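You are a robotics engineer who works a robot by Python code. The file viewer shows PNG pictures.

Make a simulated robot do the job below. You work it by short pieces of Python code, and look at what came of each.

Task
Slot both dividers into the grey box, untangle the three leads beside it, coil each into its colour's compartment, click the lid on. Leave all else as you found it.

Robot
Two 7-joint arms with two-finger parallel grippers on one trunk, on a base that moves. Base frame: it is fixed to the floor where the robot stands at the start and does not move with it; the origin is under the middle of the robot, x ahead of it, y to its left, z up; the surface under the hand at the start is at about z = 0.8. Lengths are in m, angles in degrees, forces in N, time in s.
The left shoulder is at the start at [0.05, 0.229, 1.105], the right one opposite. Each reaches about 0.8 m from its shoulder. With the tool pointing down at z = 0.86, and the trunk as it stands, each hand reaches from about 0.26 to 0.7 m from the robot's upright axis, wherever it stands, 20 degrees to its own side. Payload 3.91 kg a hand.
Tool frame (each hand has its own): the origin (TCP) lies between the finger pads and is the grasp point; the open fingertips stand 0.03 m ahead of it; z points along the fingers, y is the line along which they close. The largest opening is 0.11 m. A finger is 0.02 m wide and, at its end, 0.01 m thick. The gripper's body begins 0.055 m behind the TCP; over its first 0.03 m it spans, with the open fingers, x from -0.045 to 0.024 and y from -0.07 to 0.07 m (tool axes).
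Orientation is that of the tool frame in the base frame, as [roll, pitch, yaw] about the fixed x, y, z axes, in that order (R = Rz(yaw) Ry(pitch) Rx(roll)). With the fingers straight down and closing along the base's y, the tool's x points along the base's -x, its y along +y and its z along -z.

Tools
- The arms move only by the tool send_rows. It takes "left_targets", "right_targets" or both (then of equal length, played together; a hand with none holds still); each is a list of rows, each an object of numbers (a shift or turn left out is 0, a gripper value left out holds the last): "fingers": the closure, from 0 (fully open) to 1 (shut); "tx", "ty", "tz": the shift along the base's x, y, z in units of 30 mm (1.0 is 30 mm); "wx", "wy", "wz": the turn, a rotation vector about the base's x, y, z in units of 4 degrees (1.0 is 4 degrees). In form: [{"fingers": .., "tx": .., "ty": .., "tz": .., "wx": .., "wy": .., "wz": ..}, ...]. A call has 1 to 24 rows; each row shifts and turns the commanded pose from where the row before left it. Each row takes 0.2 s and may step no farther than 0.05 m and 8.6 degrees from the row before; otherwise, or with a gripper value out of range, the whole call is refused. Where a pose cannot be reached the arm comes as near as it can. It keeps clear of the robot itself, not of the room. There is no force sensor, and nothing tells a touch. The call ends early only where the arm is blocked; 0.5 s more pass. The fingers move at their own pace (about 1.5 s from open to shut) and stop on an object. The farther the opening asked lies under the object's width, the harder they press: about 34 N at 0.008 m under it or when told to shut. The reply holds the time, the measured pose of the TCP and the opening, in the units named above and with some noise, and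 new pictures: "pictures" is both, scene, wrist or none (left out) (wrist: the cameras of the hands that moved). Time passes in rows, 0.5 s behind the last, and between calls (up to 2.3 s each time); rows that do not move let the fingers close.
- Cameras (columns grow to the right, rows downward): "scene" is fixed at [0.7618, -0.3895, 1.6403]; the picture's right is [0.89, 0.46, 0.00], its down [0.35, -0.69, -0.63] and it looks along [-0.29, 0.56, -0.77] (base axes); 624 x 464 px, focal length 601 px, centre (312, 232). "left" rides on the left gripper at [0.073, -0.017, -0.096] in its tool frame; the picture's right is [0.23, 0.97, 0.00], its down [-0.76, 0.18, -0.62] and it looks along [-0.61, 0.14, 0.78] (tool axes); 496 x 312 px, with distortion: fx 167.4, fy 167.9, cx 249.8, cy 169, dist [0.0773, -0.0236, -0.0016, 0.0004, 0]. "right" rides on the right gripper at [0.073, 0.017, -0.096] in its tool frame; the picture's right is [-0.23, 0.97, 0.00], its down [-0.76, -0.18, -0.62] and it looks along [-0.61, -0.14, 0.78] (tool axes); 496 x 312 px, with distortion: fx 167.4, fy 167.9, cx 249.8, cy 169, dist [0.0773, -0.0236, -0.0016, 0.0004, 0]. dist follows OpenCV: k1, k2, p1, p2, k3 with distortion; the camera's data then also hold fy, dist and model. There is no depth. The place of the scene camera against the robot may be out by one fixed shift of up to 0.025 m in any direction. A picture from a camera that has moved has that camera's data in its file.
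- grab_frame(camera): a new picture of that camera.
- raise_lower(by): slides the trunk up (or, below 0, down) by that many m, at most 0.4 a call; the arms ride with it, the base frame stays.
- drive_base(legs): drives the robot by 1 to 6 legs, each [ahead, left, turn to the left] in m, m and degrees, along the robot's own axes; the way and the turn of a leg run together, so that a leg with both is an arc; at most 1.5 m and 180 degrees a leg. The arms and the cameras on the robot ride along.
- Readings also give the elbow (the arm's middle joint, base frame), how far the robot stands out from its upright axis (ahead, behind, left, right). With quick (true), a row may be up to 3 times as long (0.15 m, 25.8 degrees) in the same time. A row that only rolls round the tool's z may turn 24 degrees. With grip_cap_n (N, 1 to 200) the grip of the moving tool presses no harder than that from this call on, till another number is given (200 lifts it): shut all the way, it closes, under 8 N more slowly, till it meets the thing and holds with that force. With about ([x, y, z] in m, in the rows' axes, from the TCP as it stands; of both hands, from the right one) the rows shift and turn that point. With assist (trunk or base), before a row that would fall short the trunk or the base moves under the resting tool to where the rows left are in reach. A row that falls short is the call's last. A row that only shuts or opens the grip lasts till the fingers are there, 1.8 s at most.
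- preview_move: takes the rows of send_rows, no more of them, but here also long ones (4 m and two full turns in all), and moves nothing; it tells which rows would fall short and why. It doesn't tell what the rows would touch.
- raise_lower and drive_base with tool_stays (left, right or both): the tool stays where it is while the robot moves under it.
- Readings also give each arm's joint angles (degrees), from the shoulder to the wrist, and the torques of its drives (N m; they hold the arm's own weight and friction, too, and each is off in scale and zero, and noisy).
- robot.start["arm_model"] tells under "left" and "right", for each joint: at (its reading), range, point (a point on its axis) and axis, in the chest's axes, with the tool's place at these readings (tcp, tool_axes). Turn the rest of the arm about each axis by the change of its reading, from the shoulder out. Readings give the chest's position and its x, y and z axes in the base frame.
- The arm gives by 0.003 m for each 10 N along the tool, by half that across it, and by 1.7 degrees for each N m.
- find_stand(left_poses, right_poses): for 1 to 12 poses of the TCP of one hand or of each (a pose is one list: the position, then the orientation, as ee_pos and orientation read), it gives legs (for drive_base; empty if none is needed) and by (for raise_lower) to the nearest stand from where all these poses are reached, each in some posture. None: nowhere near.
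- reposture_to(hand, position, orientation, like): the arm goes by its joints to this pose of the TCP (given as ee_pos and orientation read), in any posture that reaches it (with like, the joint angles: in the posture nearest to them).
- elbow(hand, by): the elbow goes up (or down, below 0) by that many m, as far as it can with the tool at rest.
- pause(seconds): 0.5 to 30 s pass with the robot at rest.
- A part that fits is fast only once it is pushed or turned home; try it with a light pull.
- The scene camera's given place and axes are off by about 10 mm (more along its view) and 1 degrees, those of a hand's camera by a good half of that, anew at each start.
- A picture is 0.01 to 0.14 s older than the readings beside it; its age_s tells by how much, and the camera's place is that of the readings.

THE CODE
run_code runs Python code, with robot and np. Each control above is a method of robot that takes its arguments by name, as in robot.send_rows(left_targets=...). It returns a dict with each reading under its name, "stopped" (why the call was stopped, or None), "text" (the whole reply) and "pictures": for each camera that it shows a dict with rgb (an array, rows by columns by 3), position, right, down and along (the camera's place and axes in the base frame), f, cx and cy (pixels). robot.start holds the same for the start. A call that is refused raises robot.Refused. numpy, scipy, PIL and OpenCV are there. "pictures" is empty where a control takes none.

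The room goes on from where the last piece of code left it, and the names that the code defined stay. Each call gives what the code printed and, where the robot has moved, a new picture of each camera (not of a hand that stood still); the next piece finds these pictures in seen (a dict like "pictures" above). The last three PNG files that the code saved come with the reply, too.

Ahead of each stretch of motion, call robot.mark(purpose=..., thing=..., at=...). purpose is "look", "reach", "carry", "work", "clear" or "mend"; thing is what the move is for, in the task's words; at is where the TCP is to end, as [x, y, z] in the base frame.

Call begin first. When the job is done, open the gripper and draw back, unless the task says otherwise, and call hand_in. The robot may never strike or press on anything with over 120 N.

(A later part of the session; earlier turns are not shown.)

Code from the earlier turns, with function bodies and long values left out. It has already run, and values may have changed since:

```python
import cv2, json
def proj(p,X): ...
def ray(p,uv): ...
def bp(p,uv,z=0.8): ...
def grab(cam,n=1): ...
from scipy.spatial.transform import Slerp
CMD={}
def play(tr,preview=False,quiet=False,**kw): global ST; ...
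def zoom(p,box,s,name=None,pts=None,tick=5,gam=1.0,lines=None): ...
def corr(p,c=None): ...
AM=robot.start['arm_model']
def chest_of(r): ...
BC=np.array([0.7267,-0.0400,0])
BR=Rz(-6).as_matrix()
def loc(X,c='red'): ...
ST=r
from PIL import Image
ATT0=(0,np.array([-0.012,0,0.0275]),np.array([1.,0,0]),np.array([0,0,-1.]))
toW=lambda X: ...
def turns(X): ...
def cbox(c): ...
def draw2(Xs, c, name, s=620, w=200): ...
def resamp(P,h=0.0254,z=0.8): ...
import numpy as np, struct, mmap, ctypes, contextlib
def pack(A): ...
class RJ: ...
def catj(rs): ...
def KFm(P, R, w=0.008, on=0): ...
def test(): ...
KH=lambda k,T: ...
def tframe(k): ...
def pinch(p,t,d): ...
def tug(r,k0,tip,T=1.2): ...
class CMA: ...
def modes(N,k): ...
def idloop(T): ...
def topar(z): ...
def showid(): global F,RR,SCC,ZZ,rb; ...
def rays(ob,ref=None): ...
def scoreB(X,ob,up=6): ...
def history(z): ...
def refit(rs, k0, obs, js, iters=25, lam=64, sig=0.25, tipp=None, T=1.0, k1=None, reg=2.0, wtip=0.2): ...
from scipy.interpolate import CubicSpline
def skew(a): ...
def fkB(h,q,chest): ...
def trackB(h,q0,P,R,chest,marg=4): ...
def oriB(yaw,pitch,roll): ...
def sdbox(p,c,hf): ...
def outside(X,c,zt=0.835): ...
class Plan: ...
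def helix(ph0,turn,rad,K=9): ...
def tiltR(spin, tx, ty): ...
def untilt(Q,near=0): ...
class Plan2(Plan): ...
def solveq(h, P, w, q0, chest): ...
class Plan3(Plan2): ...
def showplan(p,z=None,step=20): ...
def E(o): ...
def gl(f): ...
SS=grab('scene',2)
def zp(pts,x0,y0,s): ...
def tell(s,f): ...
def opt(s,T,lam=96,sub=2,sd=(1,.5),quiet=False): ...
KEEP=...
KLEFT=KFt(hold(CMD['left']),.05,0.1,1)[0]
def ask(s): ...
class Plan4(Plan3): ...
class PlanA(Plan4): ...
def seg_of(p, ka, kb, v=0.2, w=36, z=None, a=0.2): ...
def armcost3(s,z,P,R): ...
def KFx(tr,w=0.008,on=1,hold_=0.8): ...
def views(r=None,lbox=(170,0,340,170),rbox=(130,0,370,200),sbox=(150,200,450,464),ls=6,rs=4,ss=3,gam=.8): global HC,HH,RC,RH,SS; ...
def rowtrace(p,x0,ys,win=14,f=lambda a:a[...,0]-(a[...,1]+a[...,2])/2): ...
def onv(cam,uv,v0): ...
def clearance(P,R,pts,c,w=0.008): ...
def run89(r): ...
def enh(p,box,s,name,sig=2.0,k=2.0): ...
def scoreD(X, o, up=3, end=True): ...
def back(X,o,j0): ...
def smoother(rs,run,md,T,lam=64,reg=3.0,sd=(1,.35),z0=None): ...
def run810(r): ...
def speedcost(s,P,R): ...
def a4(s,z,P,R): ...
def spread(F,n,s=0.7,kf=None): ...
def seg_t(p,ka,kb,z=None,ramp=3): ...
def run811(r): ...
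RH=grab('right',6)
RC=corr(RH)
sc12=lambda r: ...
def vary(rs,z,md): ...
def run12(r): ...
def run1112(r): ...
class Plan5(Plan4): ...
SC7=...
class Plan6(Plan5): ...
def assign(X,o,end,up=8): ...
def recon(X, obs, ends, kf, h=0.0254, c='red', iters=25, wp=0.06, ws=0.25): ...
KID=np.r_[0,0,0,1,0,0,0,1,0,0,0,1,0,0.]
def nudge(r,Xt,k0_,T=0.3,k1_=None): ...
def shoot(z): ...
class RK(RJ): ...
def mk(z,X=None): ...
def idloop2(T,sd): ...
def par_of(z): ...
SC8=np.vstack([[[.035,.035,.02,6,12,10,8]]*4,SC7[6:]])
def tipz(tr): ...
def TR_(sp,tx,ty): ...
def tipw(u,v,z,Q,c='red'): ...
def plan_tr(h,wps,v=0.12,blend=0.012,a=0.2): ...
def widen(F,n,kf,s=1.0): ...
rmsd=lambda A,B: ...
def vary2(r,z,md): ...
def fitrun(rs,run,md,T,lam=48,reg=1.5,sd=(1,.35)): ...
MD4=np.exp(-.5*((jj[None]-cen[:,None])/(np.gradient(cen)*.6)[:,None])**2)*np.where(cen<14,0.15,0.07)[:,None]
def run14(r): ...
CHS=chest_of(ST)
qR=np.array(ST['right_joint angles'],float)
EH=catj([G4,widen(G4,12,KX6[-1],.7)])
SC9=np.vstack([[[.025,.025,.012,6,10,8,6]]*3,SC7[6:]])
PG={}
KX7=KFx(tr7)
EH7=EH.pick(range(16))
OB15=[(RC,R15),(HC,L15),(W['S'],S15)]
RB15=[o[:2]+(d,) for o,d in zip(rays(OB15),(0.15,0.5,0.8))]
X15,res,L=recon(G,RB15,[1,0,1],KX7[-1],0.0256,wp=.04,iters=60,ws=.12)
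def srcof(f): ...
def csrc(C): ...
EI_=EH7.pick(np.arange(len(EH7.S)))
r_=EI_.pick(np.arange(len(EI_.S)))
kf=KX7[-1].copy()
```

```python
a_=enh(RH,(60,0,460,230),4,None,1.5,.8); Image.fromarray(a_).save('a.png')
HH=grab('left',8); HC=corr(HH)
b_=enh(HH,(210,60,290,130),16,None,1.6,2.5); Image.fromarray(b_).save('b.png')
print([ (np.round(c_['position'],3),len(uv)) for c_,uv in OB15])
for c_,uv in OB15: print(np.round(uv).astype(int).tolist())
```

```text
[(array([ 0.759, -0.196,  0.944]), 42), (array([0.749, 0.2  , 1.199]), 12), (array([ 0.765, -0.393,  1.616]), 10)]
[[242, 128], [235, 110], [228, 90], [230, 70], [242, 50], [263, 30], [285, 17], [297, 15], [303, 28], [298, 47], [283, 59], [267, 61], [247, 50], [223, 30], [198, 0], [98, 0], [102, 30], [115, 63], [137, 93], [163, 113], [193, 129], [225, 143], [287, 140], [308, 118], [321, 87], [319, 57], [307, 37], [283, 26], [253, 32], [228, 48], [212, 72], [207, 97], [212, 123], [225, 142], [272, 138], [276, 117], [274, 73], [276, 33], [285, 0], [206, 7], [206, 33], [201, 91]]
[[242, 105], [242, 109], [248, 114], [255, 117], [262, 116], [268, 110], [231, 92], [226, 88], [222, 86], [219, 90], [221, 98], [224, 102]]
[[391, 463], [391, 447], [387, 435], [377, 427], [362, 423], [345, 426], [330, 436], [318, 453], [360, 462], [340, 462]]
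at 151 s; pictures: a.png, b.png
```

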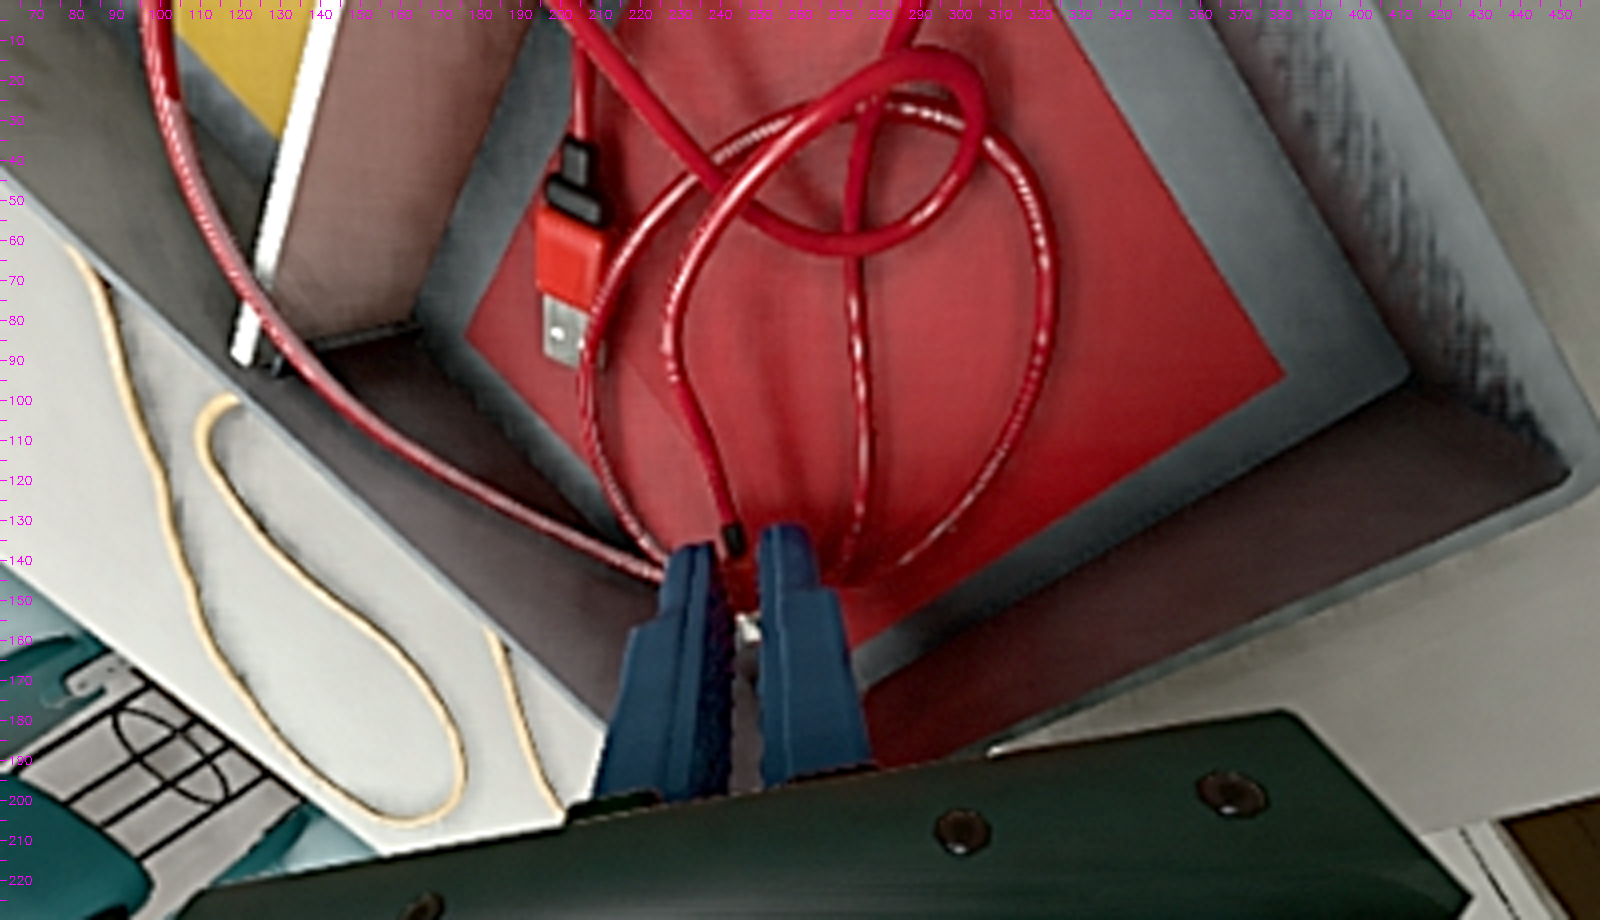

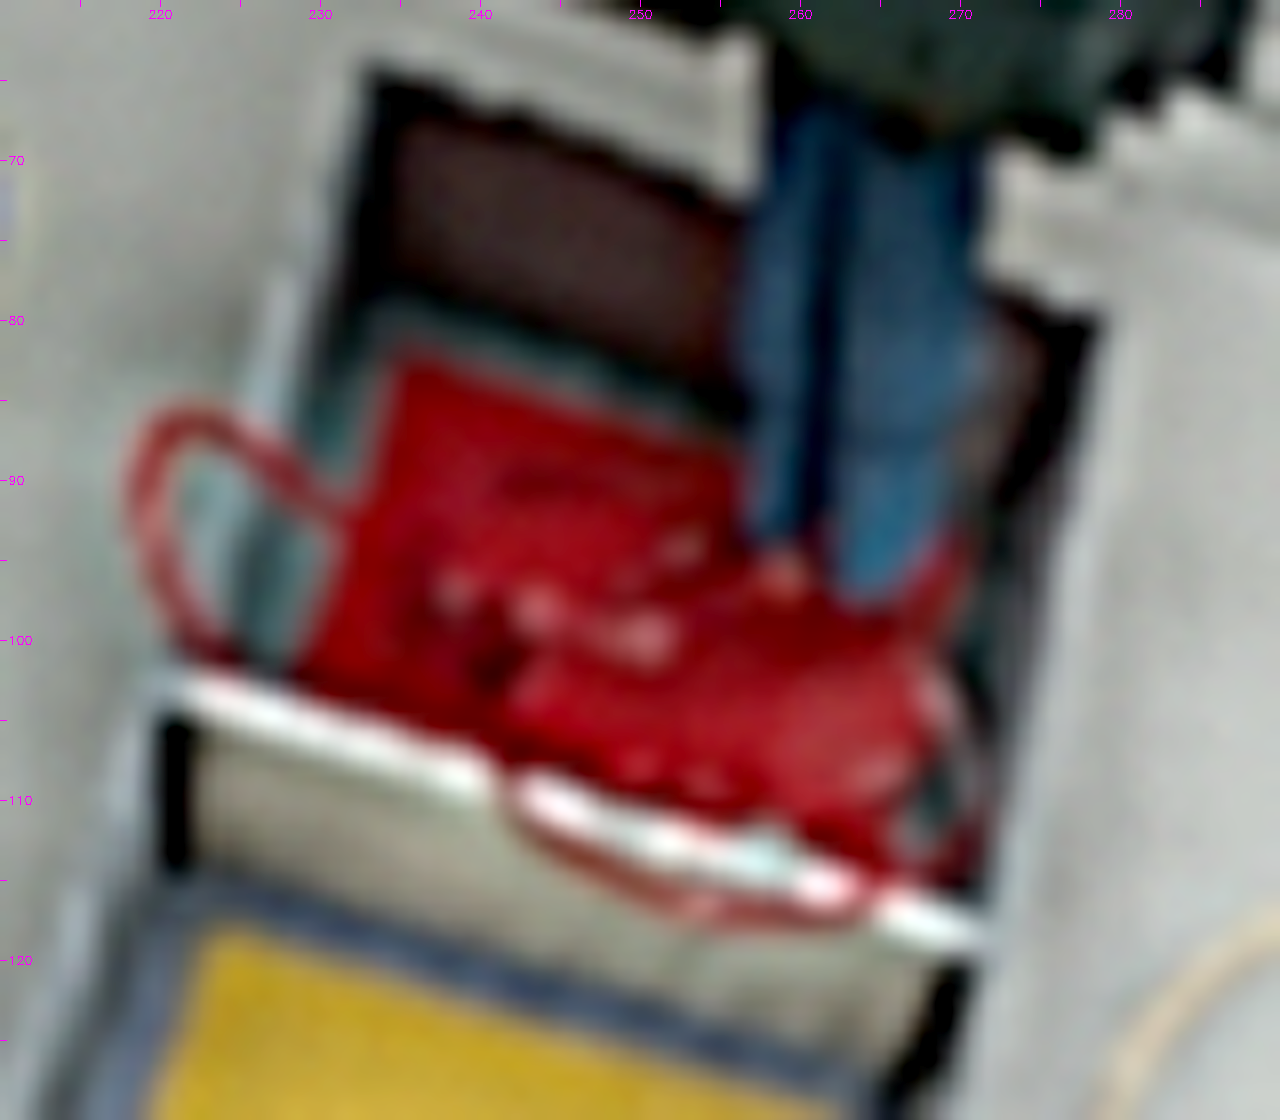

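```python
wd_=[((206,20),5.2),((238,120),4.0),((228,90),5),((263,30),6.7),((297,15),7.5),((303,28),6.2),((283,59),5.3),((247,50),5.2),((223,30),6),((205,5),7),((321,87),4.5),((300,33),5),((212,72),4.2),((207,97),4),((274,73),4.2),((276,117),3.5),((276,33),5.2),((283,8),5.7),((193,129),4.3),((137,93),5.5),((102,30),7.3)]
for uv,w_ in wd_:
    d_=ray(RC,np.array([uv],float))[0]; ca=d_@RC['along']; 
    # width across the strand ~ f*D/depth (up to 1/cos more when the strand runs tangentially)
    out_=[]
    for D_ in (0.0036,0.0040):
        dep=167.6*D_/w_*(1+0.07*(1/ca**2-1)); out_.append(loc(RC['position']+d_*dep/ca)[0])
    print(uv,w_,out_,round(ca,2))
```

```text
(206, 20) 5.2 [array([-0.001,  0.057,  0.803]), array([-0.007,  0.064,  0.788])] 0.75
(238, 120) 4.0 [array([-0.032, -0.005,  0.808]), array([-0.041, -0.005,  0.792])] 0.96
(228, 90) 5 [array([-0.012,  0.014,  0.824]), array([-0.019,  0.016,  0.811])] 0.9
(263, 30) 6.7 [array([0.028, 0.017, 0.828]), array([0.026, 0.02 , 0.816])] 0.78
(297, 15) 7.5 [array([0.044, 0.008, 0.83 ]), array([0.043, 0.01 , 0.818])] 0.74
(303, 28) 6.2 [array([0.042, 0.004, 0.81 ]), array([0.041, 0.006, 0.795])] 0.76
(283, 59) 5.3 [array([0.024, 0.001, 0.806]), array([0.021, 0.003, 0.79 ])] 0.83
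(247, 50) 5.2 [array([0.01 , 0.023, 0.808]), array([0.005, 0.026, 0.793])] 0.82
(223, 30) 6 [array([0.01 , 0.036, 0.823]), array([0.006, 0.042, 0.809])] 0.78
(205, 5) 7 [array([0.014, 0.045, 0.835]), array([0.01 , 0.051, 0.822])] 0.72
(321, 87) 4.5 [array([ 0.03 , -0.033,  0.784]), array([ 0.028, -0.035,  0.766])] 0.85
(300, 33) 5 [array([0.038, 0.006, 0.781]), array([0.036, 0.008, 0.763])] 0.77
(212, 72) 4.2 [array([-0.027,  0.038,  0.797]), array([-0.035,  0.043,  0.78 ])] 0.86
(207, 97) 4 [array([-0.043,  0.028,  0.804]), array([-0.053,  0.032,  0.789])] 0.9
(274, 73) 4.2 [array([0.008, 0.001, 0.78 ]), array([0.003, 0.003, 0.761])] 0.87
(276, 117) 3.5 [array([-0.017, -0.029,  0.773]), array([-0.024, -0.031,  0.754])] 0.95
(276, 33) 5.2 [array([0.027, 0.017, 0.793]), array([0.025, 0.02 , 0.777])] 0.78
(283, 8) 5.7 [array([0.038, 0.023, 0.795]), array([0.037, 0.026, 0.778])] 0.73
(193, 129) 4.3 [array([-0.055,  0.015,  0.833]), array([-0.067,  0.017,  0.821])] 0.93
(137, 93) 5.5 [array([-0.049,  0.05 ,  0.854]), array([-0.059,  0.057,  0.844])] 0.79
(102, 30) 7.3 [array([-0.025,  0.07 ,  0.861]), array([-0.034,  0.079,  0.852])] 0.66
at 151 s; pictures: none, as the robot has not moved
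```

```python
def atz(c,uv,z): return bp(c,np.array([uv],float),z)[0]
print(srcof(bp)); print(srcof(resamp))
g_=[((242,128),.823),((235,110),.828),((228,90),.835),((242,50),.841),((263,30),.843),((285,17),.843),((303,28),.830),((283,59),.818),((247,50),.822),((223,30),.835),((198,0),.846)]
G_=[toW(X15[0])]+[atz(RC,uv,z) for uv,z in g_]+list(toW(X15[10:14]))
g_=[((163,113),.84),((193,129),.832),((225,143),.823),((287,140),.812),((308,118),.808),((321,87),.806),((319,57),.805),((307,37),.805),((283,26),.805),((253,32),.806),((228,48),.808),((212,72),.811),((207,97),.81),((212,123),.807),((225,142),.805),((250,152),.805),((272,138),.805),((276,117),.805),((274,73),.806),((276,33),.812),((285,0),.822)]
G_+=[atz(RC,uv,z) for uv,z in g_]+list(toW(X15[34:]))
G_=(np.array(G_)-BC)@BR
print(np.round(G_-cbox('red')*[1,1,0],3)); print(np.linalg.norm(np.diff(G_,axis=0),axis=1).sum(), 42*0.0254)
```

```text
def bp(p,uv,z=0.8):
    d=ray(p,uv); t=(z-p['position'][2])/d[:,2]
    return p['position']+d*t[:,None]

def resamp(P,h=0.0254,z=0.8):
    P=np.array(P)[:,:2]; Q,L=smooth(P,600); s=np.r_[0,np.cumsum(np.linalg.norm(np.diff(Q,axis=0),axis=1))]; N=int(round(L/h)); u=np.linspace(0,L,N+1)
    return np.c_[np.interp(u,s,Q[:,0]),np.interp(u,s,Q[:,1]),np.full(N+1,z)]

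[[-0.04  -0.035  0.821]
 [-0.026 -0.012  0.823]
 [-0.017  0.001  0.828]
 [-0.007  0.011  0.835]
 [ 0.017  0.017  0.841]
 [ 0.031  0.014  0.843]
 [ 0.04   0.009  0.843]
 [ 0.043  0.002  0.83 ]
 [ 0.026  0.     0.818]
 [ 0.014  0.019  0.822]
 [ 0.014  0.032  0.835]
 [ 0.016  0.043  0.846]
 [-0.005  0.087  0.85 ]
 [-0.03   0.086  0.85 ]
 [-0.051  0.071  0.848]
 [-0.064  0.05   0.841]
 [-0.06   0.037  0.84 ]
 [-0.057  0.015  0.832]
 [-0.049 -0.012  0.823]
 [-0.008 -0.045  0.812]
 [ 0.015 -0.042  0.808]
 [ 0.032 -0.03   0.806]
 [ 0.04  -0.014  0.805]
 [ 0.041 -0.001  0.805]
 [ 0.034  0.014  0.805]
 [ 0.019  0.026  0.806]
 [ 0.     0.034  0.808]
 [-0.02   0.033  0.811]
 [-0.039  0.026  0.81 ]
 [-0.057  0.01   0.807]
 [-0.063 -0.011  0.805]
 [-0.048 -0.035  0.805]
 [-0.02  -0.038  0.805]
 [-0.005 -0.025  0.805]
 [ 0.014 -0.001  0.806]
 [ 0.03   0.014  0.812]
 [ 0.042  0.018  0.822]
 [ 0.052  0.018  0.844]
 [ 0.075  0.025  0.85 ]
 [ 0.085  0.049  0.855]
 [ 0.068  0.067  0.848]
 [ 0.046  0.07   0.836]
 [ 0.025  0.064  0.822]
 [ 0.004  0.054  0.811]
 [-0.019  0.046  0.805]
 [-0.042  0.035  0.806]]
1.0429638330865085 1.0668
at 151 s; pictures: none, as the robot has not moved
```

```python
def res3(P,N):
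    P=np.array(P); s=np.r_[0,np.cumsum(np.linalg.norm(np.diff(P,axis=0),axis=1))]; Q=CubicSpline(s,P)(np.linspace(0,s[-1],800)); s=np.r_[0,np.cumsum(np.linalg.norm(np.diff(Q,axis=0),axis=1))]; u=np.linspace(0,s[-1],N+1)
    return np.c_[[np.interp(u,s,Q[:,k]) for k in range(3)]].T
G_[37]=[0.056,0.02+cbox('red')[1],0.836]
Xg_=res3(G_,42)
o_=recon(Xg_,RB15,[True,False,False],KX7[-1],wp=0.15)
X16=o_[0] if isinstance(o_,tuple) else o_
print(o_[1] if isinstance(o_,tuple) else '')
print(np.round(X16-cbox('red')*[1,1,0],3))
ims=[zoom(RH,(60,0,460,230),2.5 if False else 3,lines=[proj(RC,toW(X16))]),zoom(HH,(210,60,290,130),9,lines=[proj(HC,toW(X16))])]
H_=max(t.shape[0] for t in ims); Image.fromarray(np.hstack([np.pad(t,((0,H_-t.shape[0]),(0,0),(0,0))) for t in ims])).save('a.png')
```

```text
[0.6 2.2 3.8]
[[-0.04  -0.035  0.821]
 [-0.026 -0.014  0.823]
 [-0.012  0.003  0.836]
 [ 0.006  0.013  0.851]
 [ 0.031  0.014  0.856]
 [ 0.047  0.003  0.841]
 [ 0.033 -0.004  0.821]
 [ 0.014  0.011  0.818]
 [ 0.012  0.034  0.829]
 [ 0.015  0.057  0.841]
 [ 0.006  0.079  0.849]
 [-0.018  0.088  0.85 ]
 [-0.042  0.081  0.849]
 [-0.059  0.062  0.845]
 [-0.064  0.039  0.836]
 [-0.06   0.015  0.829]
 [-0.051 -0.009  0.824]
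 [-0.036 -0.029  0.821]
 [-0.015 -0.043  0.817]
 [ 0.01  -0.044  0.813]
 [ 0.032 -0.032  0.809]
 [ 0.043 -0.01   0.806]
 [ 0.035  0.014  0.805]
 [ 0.015  0.03   0.806]
 [-0.01   0.036  0.807]
 [-0.035  0.032  0.807]
 [-0.055  0.017  0.806]
 [-0.064 -0.007  0.805]
 [-0.055 -0.031  0.805]
 [-0.033 -0.042  0.805]
 [-0.009 -0.032  0.806]
 [ 0.006 -0.013  0.809]
 [ 0.021  0.006  0.818]
 [ 0.04   0.015  0.832]
 [ 0.062  0.018  0.845]
 [ 0.082  0.03   0.854]
 [ 0.085  0.055  0.853]
 [ 0.066  0.071  0.85 ]
 [ 0.041  0.071  0.846]
 [ 0.022  0.061  0.832]
 [ 0.005  0.05   0.818]
 [-0.018  0.042  0.808]
 [-0.042  0.035  0.806]]
at 151 s; pictures: a.png
```

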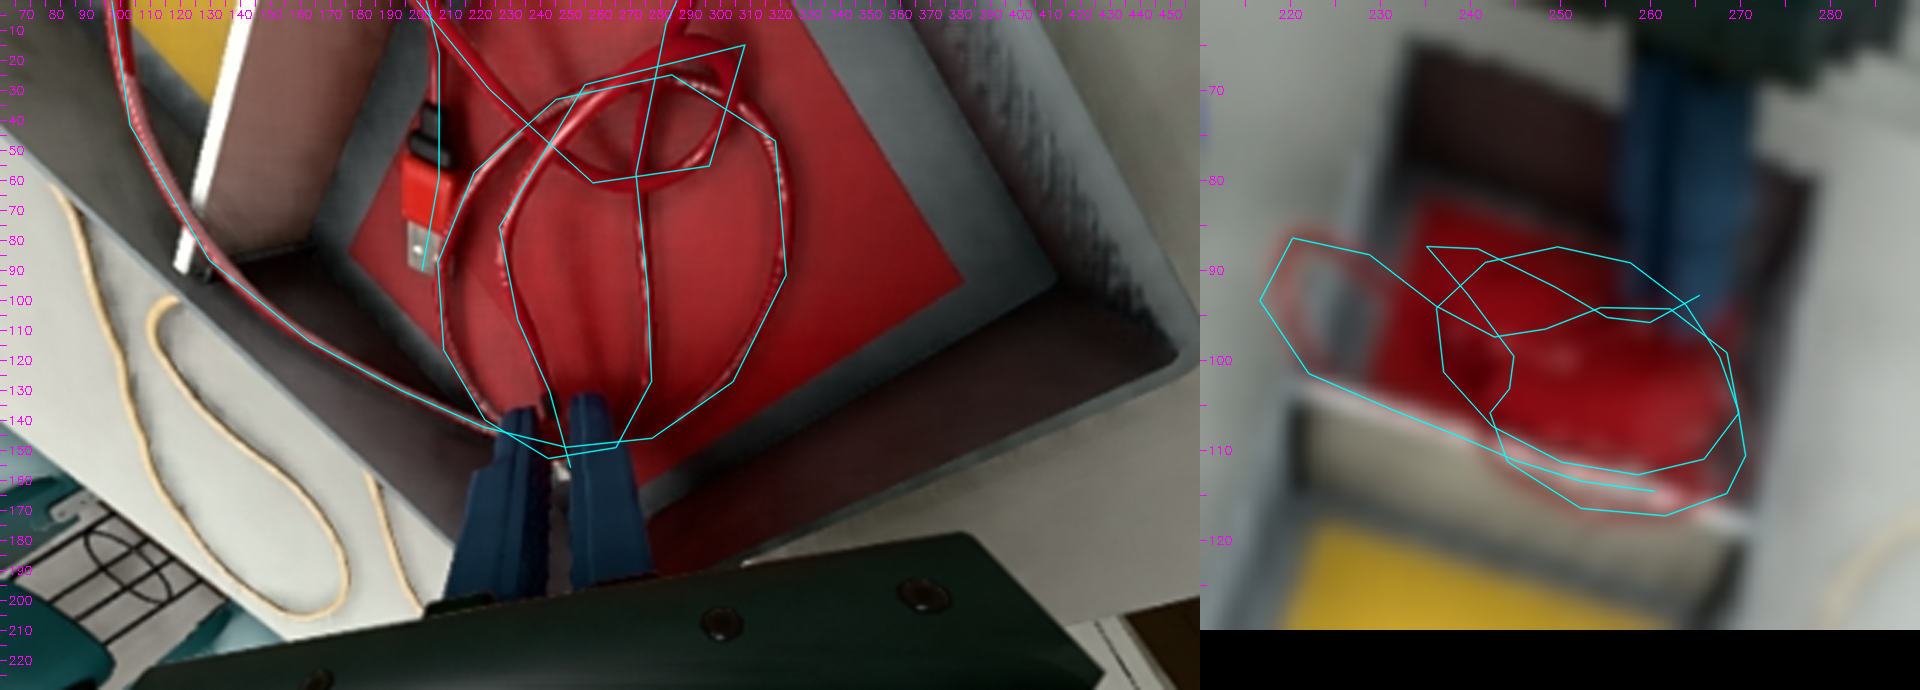

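```python
X16[42]=X16[41]+(X16[42]-X16[41]); X16[38:41,1]-=0.004; X16[37,1]-=0.004
KX7r=KX7
def run16(r):
    r.run(KX7r); sc=[rmsd(r.X,X16)]; nudge(r,X16,KX7r[-1],.3); r.run(KH(KX7r[-1],1.0)); sc.append(rmsd(r.X,X16)); sc.append(rmsd(r.X[:,:14],X16[:14])); return np.array(sc).T,np.array([.7,2,1])
G5,zg5=fitrun(EH.pick([0,3,6,9,12,15]),run16,MD4,200)
r_=G5.pick(np.arange(len(G5.S))); r_.free(0); kf=KX7[-1].copy(); kf[12]=0.024; r_.run(KH(kf,2.0))
draw2(np.array([np.vstack([X16[None],G5.X]),np.vstack([X16[None],r_.X])]),'red','a.png',s=900,w=220)
print(turns(G5.X).round(1),turns(r_.X).round(1))
```

```text
iterations 60
10.0 [26.  5.  4.] [0.582 0.012 1.089 0.009 0.811 0.848 1.357] 0.1
10.1 [24.  5.  4.] [0.626 0.017 1.161 0.    0.546 0.678 0.813] 0.1
9.8 [26.  5.  4.] [0.515 0.016 1.174 0.    0.617 0.662 1.269] -0.2
10.1 [23.  6.  6.] [0.575 0.013 1.681 0.006 0.579 0.499 0.587] -0.1
10.0 [23.  6.  5.] [0.625 0.013 1.319 0.005 0.447 0.598 1.546] 1.4
10.1 [24.  6.  5.] [0.592 0.016 1.211 0.    0.479 0.768 0.861] 0.1
[1.4 1.4 1.4 1.4 1.4 1.4] [1.4 2.4 2.4 2.4 2.4 2.4]
at 151 s; pictures: a.png
```

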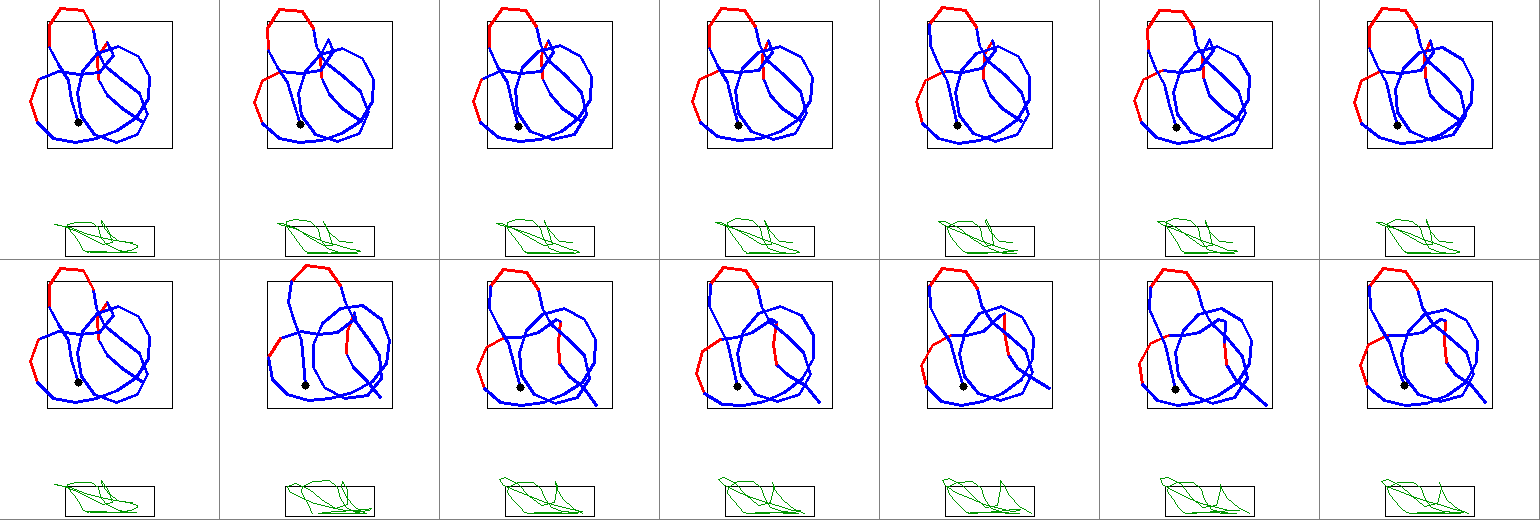

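```python
EI_=widen(G5,24,KX7[-1],0.7)
print(rmsd(EI_.X,X16).round())
print(SC7,SC8,SC9); print(PG.base.round(3),PG.T,PG.sched,PG.wi,PG.wt,PG.wn,PG.tmin,PG.wtt,PG.keep is None,PG.other is None)
qR=np.array(ST['right_joint angles']); CHS=chest_of(ST); print(qR)
def mkplan(base,T,scale,ens):
    p=Plan6(ens,'red','right',qR,np.array(base,float),T,scale,True); p.sched=[(7,14)]; p.wi=0.1; p.keep=KEEP; p.other=None; p.wn=0.25; p.tmin=2.2; p.wtt=0.6
    p.mask=np.ones(43); p.mask[33:41]=0.1
    x,R_,_,_=fkB('right',qR[None],CHS); p.dP=CMD['right'][0]-x[0]; return p
sc_=np.array([.025,.025,.03,10,15,12,15])
cand=[[[0.0,-0.04,0.88,-111,125,-62,150],[0.02,-0.04,0.87,-111,130,-62,155],[0.0,-0.03,0.85,-111,125,-62,160]],
      [[-0.03,-0.06,0.92,-111,130,-62,155],[-0.04,-0.03,0.90,-111,135,-62,160],[-0.03,0.0,0.855,-111,125,-62,162]],
      [[0.02,-0.05,0.95,-111,130,-55,155],[0.02,-0.08,0.93,-111,135,-55,160],[-0.02,-0.03,0.855,-111,125,-62,162]]]
PS_=[mkplan(b_,4.0,sc_,EI_) for b_ in cand]
for p in PS_:
    p.opt(80,lam=64,sub=2,sd=(1,.35)); showplan(p)
draw2(np.array([p.S[-1,0][:9] for p in PS_]),'red','a.png',s=900,w=220)
```

```text
[ 5.  6.  5.  6.  6.  7. 14.  6.  6.  6.  6.  6.  6.  5.  6.  6.  6.  6.  6.  5.  5.  6.  6.  8.]
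[[ 0.03   0.03   0.015  6.    12.    10.    10.   ]
 [ 0.015  0.02   0.006  6.    12.     8.     8.   ]
 [ 0.012  0.015  0.004  6.    10.     8.     8.   ]
 [ 0.015  0.02   0.006  6.    12.     8.     8.   ]
 [ 0.03   0.03   0.01   6.    12.     8.     8.   ]
 [ 0.03   0.03   0.01   6.    12.     8.     8.   ]
 [ 0.012  0.015  0.008  6.    10.     8.     8.   ]
 [ 0.01   0.01   0.004  6.    10.     8.     8.   ]] [[ 0.035  0.035  0.02   6.    12.    10.     8.   ]
 [ 0.035  0.035  0.02   6.    12.    10.     8.   ]
 [ 0.035  0.035  0.02   6.    12.    10.     8.   ]
 [ 0.035  0.035  0.02   6.    12.    10.     8.   ]
 [ 0.012  0.015  0.008  6.    10.     8.     8.   ]
 [ 0.01   0.01   0.004  6.    10.     8.     8.   ]] [[ 0.025  0.025  0.012  6.    10.     8.     6.   ]
 [ 0.025  0.025  0.012  6.    10.     8.     6.   ]
 [ 0.025  0.025  0.012  6.    10.     8.     6.   ]
 [ 0.012  0.015  0.008  6.    10.     8.     8.   ]
 [ 0.01   0.01   0.004  6.    10.     8.     8.   ]]
Traceback (most recent call last):
  File "code167", line 3, in <module>
    print(SC7,SC8,SC9); print(PG.base.round(3),PG.T,PG.sched,PG.wi,PG.wt,PG.wn,PG.tmin,PG.wtt,PG.keep is None,PG.other is None)
                              ^^^^^^^
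AttributeError: 'dict' object has no attribute 'base'
at 151 s; pictures: none, as the robot has not moved
```

```python
qR=np.array(ST['right_joint angles']); CHS=chest_of(ST); print(qR)
def mkplan(base,T,scale,ens):
    p=Plan6(ens,'red','right',qR,np.array(base,float),T,scale,True); p.sched=[(7,14)]; p.wi=0.1; p.keep=KEEP; p.other=None; p.wn=0.25; p.tmin=2.2; p.wtt=0.6
    p.mask=np.ones(43); p.mask[33:41]=0.1
    x,R_,_,_=fkB('right',qR[None],CHS); p.dP=CMD['right'][0]-x[0]; return p
sc_=np.array([.025,.025,.03,10,15,12,15])
cand=[[[0.0,-0.04,0.88,-111,125,-62,150],[0.02,-0.04,0.87,-111,130,-62,155],[0.0,-0.03,0.85,-111,125,-62,160]],
      [[-0.03,-0.06,0.92,-111,130,-62,155],[-0.04,-0.03,0.90,-111,135,-62,160],[-0.03,0.0,0.855,-111,125,-62,162]],
      [[0.02,-0.05,0.95,-111,130,-55,155],[0.02,-0.08,0.93,-111,135,-55,160],[-0.02,-0.03,0.855,-111,125,-62,162]]]
PS_=[mkplan(b_,4.0,sc_,EI_) for b_ in cand]
for p in PS_:
    p.opt(80,lam=64,sub=2,sd=(1,.35)); showplan(p)
draw2(np.array([p.S[-1,0][:9] for p in PS_]),'red','a.png',s=900,w=220)
```

```text
[  72.6   22.  -111.2   54.5  115.3  -61.6  146.6]
it 51 med 1.17 | mean: 1.04 arm 0.11 [2 4 4 2 4 3 2 4 4 3 6 3 2 2 2 2] [1.4 2.4 2.3 1.4 1.4 2.3 1.4 2.4 2.3 1.4]
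0 [-0.028 -0.033  0.848] [-129.  -13.   16.] [  73.   22. -111.   54.  115.  -62.  147.]
20 [ 0.009 -0.054  0.903] [-137.  -10.   20.] [  75.   25. -103.   52.  115.  -68.  150.]
40 [ 0.029 -0.02   0.914] [-132.   -5.   19.] [  79.   21. -109.   52.  117.  -61.  147.]
60 [0.004 0.007 0.874] [-117.   -5.   13.] [  81.   14. -124.   55.  123.  -53.  139.]
80 [-0.019 -0.012  0.86 ] [-112.  -11.    9.] [  82.   14. -129.   55.  126.  -56.  133.]
clear 0.004 at 12 lim [0. 0. 0. 0. 0. 0. 0.]
it 57 med 1.20 | mean: 1.03 arm 0.14 [4 2 2 2 4 3 6 2 3 2 4 2 3 2 2 2] [2.4 2.4 2.3 2.3 2.3 2.3 2.4 2.3 2.3 2.3]
0 [-0.028 -0.033  0.848] [-129.  -13.   16.] [  73.   22. -111.   54.  115.  -62.  147.]
20 [-0.02  -0.015  0.897] [-112.  -10.   12.] [  82.   22. -117.   63.  115.  -60.  139.]
40 [-0.006  0.002  0.879] [-96.  -1.  -0.] [  82.   15. -120.   63.   99.  -59.  138.]
60 [-0.017  0.025  0.876] [-88.   5. -14.] [  82.    6. -124.   65.   85.  -66.  147.]
80 [-0.048 -0.002  0.927] [-85.   4. -27.] [  93.    4. -132.   77.   90.  -75.  152.]
clear 0.005 at 2 lim [0. 0. 0. 0. 0. 0. 0.]
it 70 med 1.17 | mean: 0.99 arm 0.13 [3 2 3 2 7 4 6 2 2 2 4 2 7 2 2 2] [2.3 2.4 2.3 2.2 2.2 2.3 1.3 2.3 2.3 2.2]
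0 [-0.028 -0.033  0.848] [-129.  -13.   16.] [  73.   22. -111.   54.  115.  -62.  147.]
20 [-0.005 -0.05   0.902] [-122.   -7.   17.] [  79.   28. -110.   62.  114.  -60.  141.]
40 [-0.001 -0.127  0.922] [-110.   -5.    6.] [  85.   34. -117.   67.  107.  -63.  132.]
60 [-0.016 -0.121  0.905] [-91.  -5.  -3.] [  87.   30. -122.   70.  101.  -63.  123.]
80 [-0.045 -0.014  0.898] [-75.  -5.   4.] [  85.   23. -119.   76.  100.  -59.  118.]
clear 0.005 at 2 lim [0. 0. 0. 0. 0. 0. 0.]
at 151 s; pictures: a.png
```

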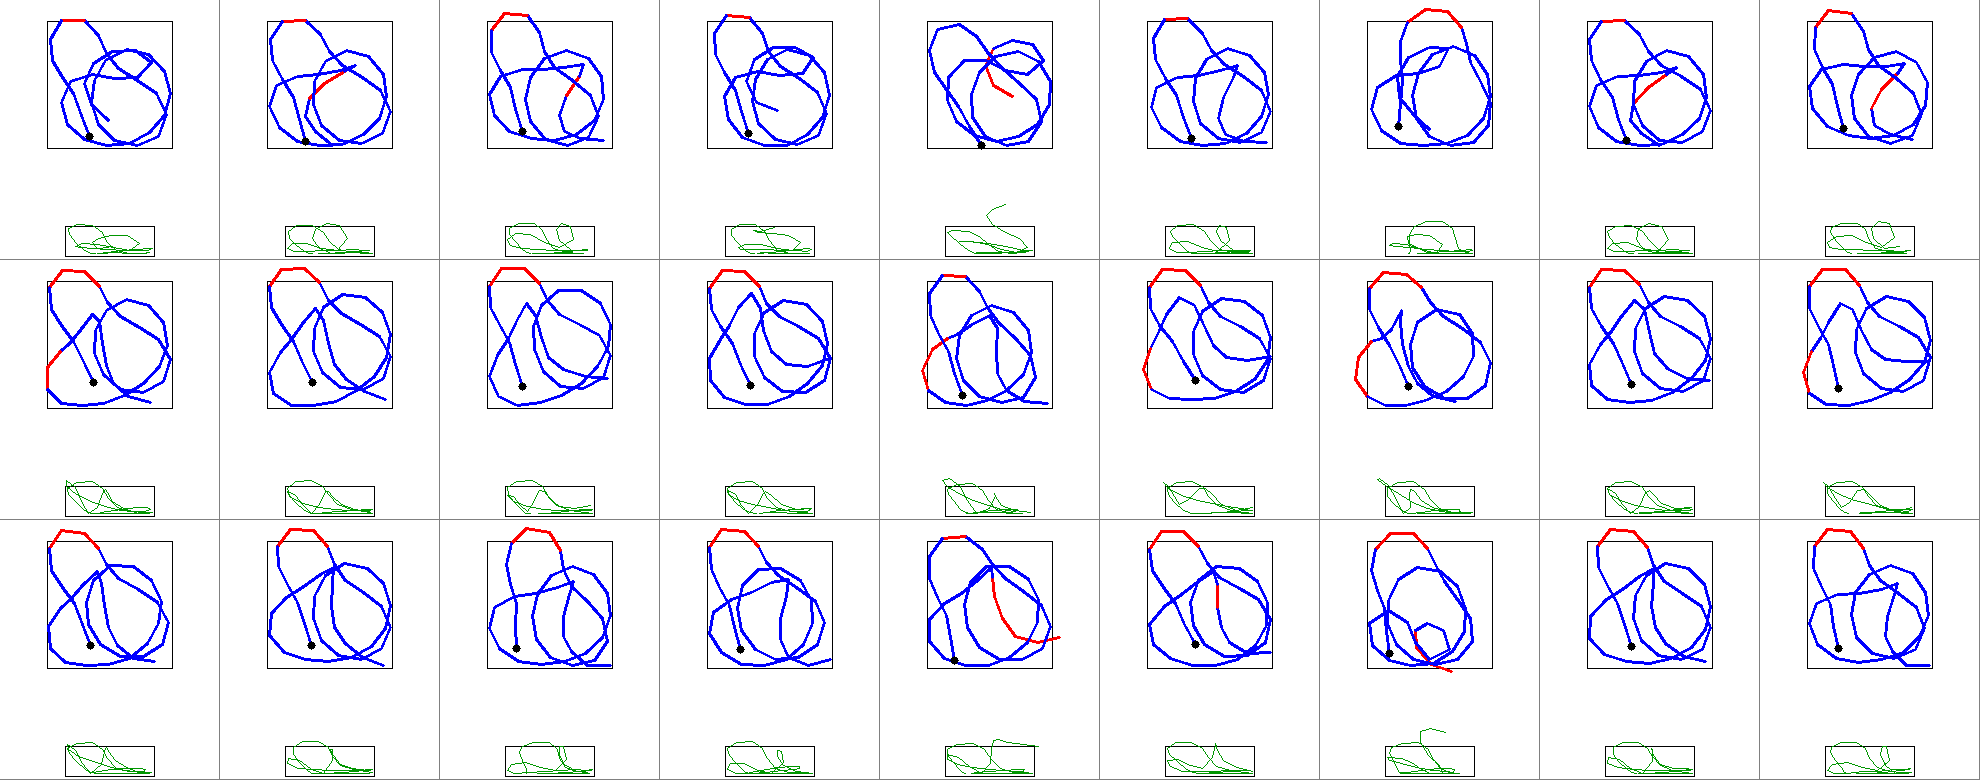

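```python
class Plan7(Plan6):
    zend=0.865
    def armcost(s,z,P,R): return Plan6.armcost(s,z,P,R)+8*np.maximum(0,P[:,-1,2]-s.zend)
def mkplan(base,T,scale,ens):
    p=Plan7(ens,'red','right',qR,np.array(base,float),T,scale,True); p.sched=[(7,14)]; p.wi=0.1; p.keep=KEEP; p.other=None; p.wn=0.3; p.tmin=2.2; p.wtt=0.8
    p.mask=np.ones(43); p.mask[33:41]=0.6
    x,R_,_,_=fkB('right',qR[None],CHS); p.dP=CMD['right'][0]-x[0]; return p
cand=[[[0.0,-0.06,0.89,-105,115,-66,150],[0.02,-0.08,0.90,-109,117,-62,147],[0.02,-0.02,0.88,-115,120,-55,140],[-0.02,-0.012,0.855,-125,125,-56,133]],
      [[-0.02,-0.06,0.90,-110,115,-60,141],[-0.03,-0.13,0.91,-115,107,-63,132],[-0.02,-0.10,0.90,-120,101,-63,123],[-0.03,-0.02,0.86,-119,100,-59,118]],
      [[-0.05,-0.05,0.90,-111,125,-62,155],[-0.10,-0.10,0.90,-111,135,-62,160],[-0.05,-0.06,0.89,-111,130,-62,160],[-0.02,-0.02,0.855,-111,125,-62,160]],
      [[0.0,-0.06,0.90,-111,115,-62,140],[0.05,-0.12,0.90,-111,110,-62,120],[0.03,-0.08,0.89,-111,110,-62,110],[0.01,-0.03,0.855,-111,110,-62,110]]]
PS_=[mkplan(b_,5.0,sc_,EI_) for b_ in cand]
for p in PS_:
    p.opt(140,lam=64,sub=2,sd=(1,.3)); showplan(p)
draw2(np.array([p.S[-1,0][:9] for p in PS_]),'red','a.png',s=900,w=220)
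```

```text
it 79 med 1.59 | mean: 1.41 arm 0.14 [3 3 3 2 4 5 2 3 3 0 5 6 2 4 5 0] [1.5 2.4 2.3 1.5 1.4 2.4 1.5 2.4 2.4 1.4]
0 [-0.028 -0.033  0.848] [-129.  -13.   16.] [  73.   22. -111.   54.  115.  -62.  147.]
20 [-0.011 -0.052  0.914] [-126.  -13.   21.] [  76.   29. -104.   59.  117.  -68.  141.]
40 [ 0.006 -0.089  0.924] [-132.  -10.   20.] [  79.   31. -108.   56.  120.  -67.  142.]
60 [ 0.035 -0.067  0.906] [-128.   -5.   16.] [  79.   24. -111.   50.  118.  -62.  140.]
80 [ 0.026 -0.007  0.887] [-120.   -6.   15.] [  77.   15. -113.   47.  118.  -61.  136.]
100 [-0.007 -0.008  0.847] [-123.  -11.    9.] [  76.   11. -123.   46.  122.  -61.  142.]
clear 0.006 at 2 lim [0. 0. 0. 0. 0. 0. 0.]
it 70 med 1.53 | mean: 1.50 arm 0.19 [ 4  2  2  3  3  2 10  2  2  3  3  2  7  2  4  3] [2.3 2.3 2.3 2.2 2.3 2.3 1.3 2.3 2.3 2.3]
0 [-0.028 -0.033  0.848] [-129.  -13.   16.] [  73.   22. -111.   54.  115.  -62.  147.]
20 [ 0.014 -0.043  0.942] [-122.   -2.   16.] [  87.   28. -116.   67.  115.  -57.  146.]
40 [ 0.017 -0.133  0.947] [-118.    2.    7.] [  91.   36. -120.   71.  106.  -57.  142.]
60 [-0.013 -0.101  0.9  ] [-103.   -3.    7.] [  85.   32. -119.   71.  106.  -56.  130.]
80 [-0.036 -0.001  0.889] [-94.  -6.  21.] [  80.   27. -117.   71.  117.  -49.  118.]
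100 [-0.027 -0.032  0.857] [-101.   -2.   25.] [  76.   30. -117.   68.  121.  -43.  114.]
clear 0.006 at 2 lim [0. 0. 0. 0. 0. 0. 0.]
it 90 med 1.59 | mean: 1.39 arm 0.15 [3 2 2 2 2 2 2 2 2 3 3 2 5 3 5 2] [2.4 2.4 2.3 2.4 2.4 2.4 1.4 2.4 2.3 2.3]
0 [-0.028 -0.033  0.848] [-129.  -13.   16.] [  73.   22. -111.   54.  115.  -62.  147.]
20 [-0.006 -0.047  0.894] [-137.  -10.   20.] [  78.   26. -111.   58.  120.  -62.  151.]
40 [-0.005 -0.136  0.9  ] [-140.  -11.    7.] [  84.   29. -122.   57.  118.  -65.  153.]
60 [-0.019 -0.126  0.895] [-125.   -9.   -4.] [  89.   25. -131.   65.  110.  -62.  152.]
80 [-0.041 -0.027  0.886] [-111.   -4.    5.] [  87.   23. -127.   75.  106.  -51.  151.]
100 [-0.032 -0.023  0.864] [-112.   -0.   12.] [  81.   26. -121.   73.  103.  -46.  148.]
clear 0.004 at 80 lim [0. 0. 0. 0. 0. 0. 0.]
it 87 med 1.64 | mean: 1.67 arm 0.17 [0 0 4 2 4 4 0 2 4 1 4 4 3 2 9 1] [1.5 1.6 2.2 1.4 1.4 1.3 1.7 1.4 2.2 1.5]
0 [-0.028 -0.033  0.848] [-129.  -13.   16.] [  73.   22. -111.   54.  115.  -62.  147.]
20 [-0.004 -0.049  0.898] [-122.  -11.   11.] [  79.   23. -113.   57.  113.  -66.  143.]
40 [ 0.024 -0.082  0.919] [-128.   -8.    1.] [  83.   20. -117.   52.  109.  -70.  150.]
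60 [ 0.031 -0.119  0.95 ] [-128.   -8.  -13.] [  86.   20. -116.   52.   97.  -80.  155.]
80 [ 0.032 -0.079  0.931] [-118.   -4.  -16.] [  83.   15. -115.   53.   91.  -78.  153.]
100 [0.018 0.018 0.844] [-118.    0.   -6.] [  74.    4. -119.   43.   96.  -62.  155.]
clear 0.004 at 100 lim [0. 0. 0. 0. 0. 0. 0.]
at 151 s; pictures: a.png
```

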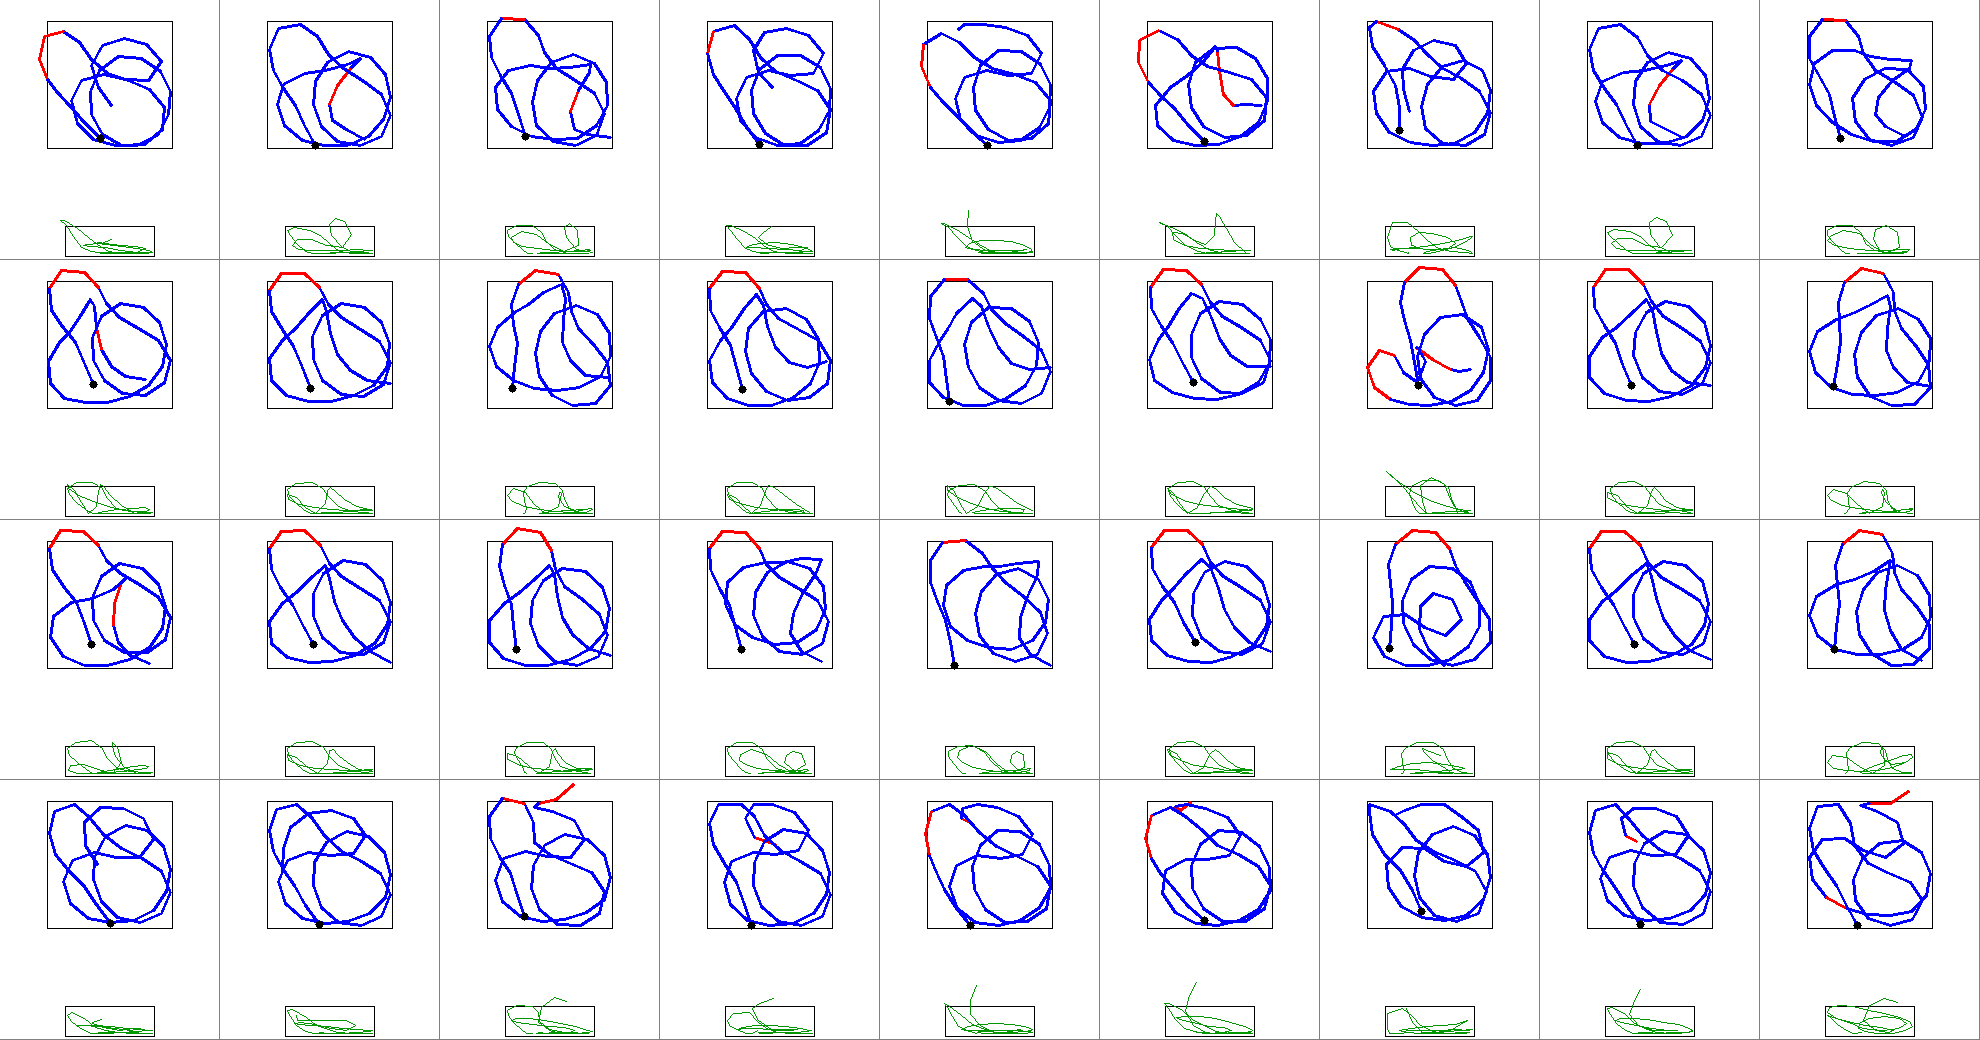

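```python
pH=PS_[2]; tr8=seg_t(pH,0,pH.n)
r=play({'right':tr8},preview=True)
print(tipz(tr8)[::2].round(3))
```

```text
25 rows: every row is in reach
[[-0.029 -0.04   0.814]
 [-0.024 -0.041  0.823]
 [-0.013 -0.047  0.848]
 [-0.004 -0.063  0.869]
 [-0.003 -0.099  0.873]
 [ 0.006 -0.134  0.867]
 [-0.    -0.165  0.862]
 [-0.004 -0.15   0.862]
 [-0.011 -0.099  0.863]
 [-0.023 -0.047  0.862]
 [-0.032 -0.037  0.854]
 [-0.027 -0.029  0.842]
 [-0.022 -0.03   0.833]]
at 151 s; pictures: scene
```

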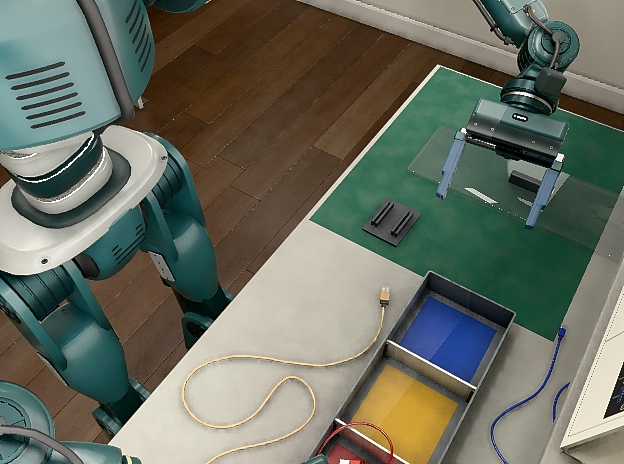

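```python
def retime(tr,n):
    i=np.arange(len(tr[0])); u=np.linspace(0,i[-1],n+1); return np.c_[[np.interp(u,i,tr[0][:,k]) for k in range(3)]].T,Slerp(i,tr[1])(u),np.interp(u,i,tr[2])
tr8=retime(tr8,24)
robot.mark(purpose='work',thing='red lead: draw its last loop into the red compartment',at=[float(a) for a in tr8[0][-1]])
r=play({'right':tr8}); KX8=KFx(tr8)
views(lbox=(200,50,300,140),rbox=(80,0,440,230),sbox=(280,390,420,464),ls=8,rs=3,ss=6)
```

```text
t 156.0 stopped None
right [0.6774, -0.2, 0.8653] [-176.0, -10.9, 67.2] open 0.0083 err mm [0.  0.5 0.9] deg [-0.1  0.3 -0.1]
   J [78.8, 27.1, -116.5, 73.6, 99.3, -49.1, 149.2] T [12.61, -1.01, 6.89, -1.41, -0.08, 0.38, 0.04] elb [0.4802, -0.3976, 1.2137]
at 156 s; pictures: scene, right, a.png, b.png
```

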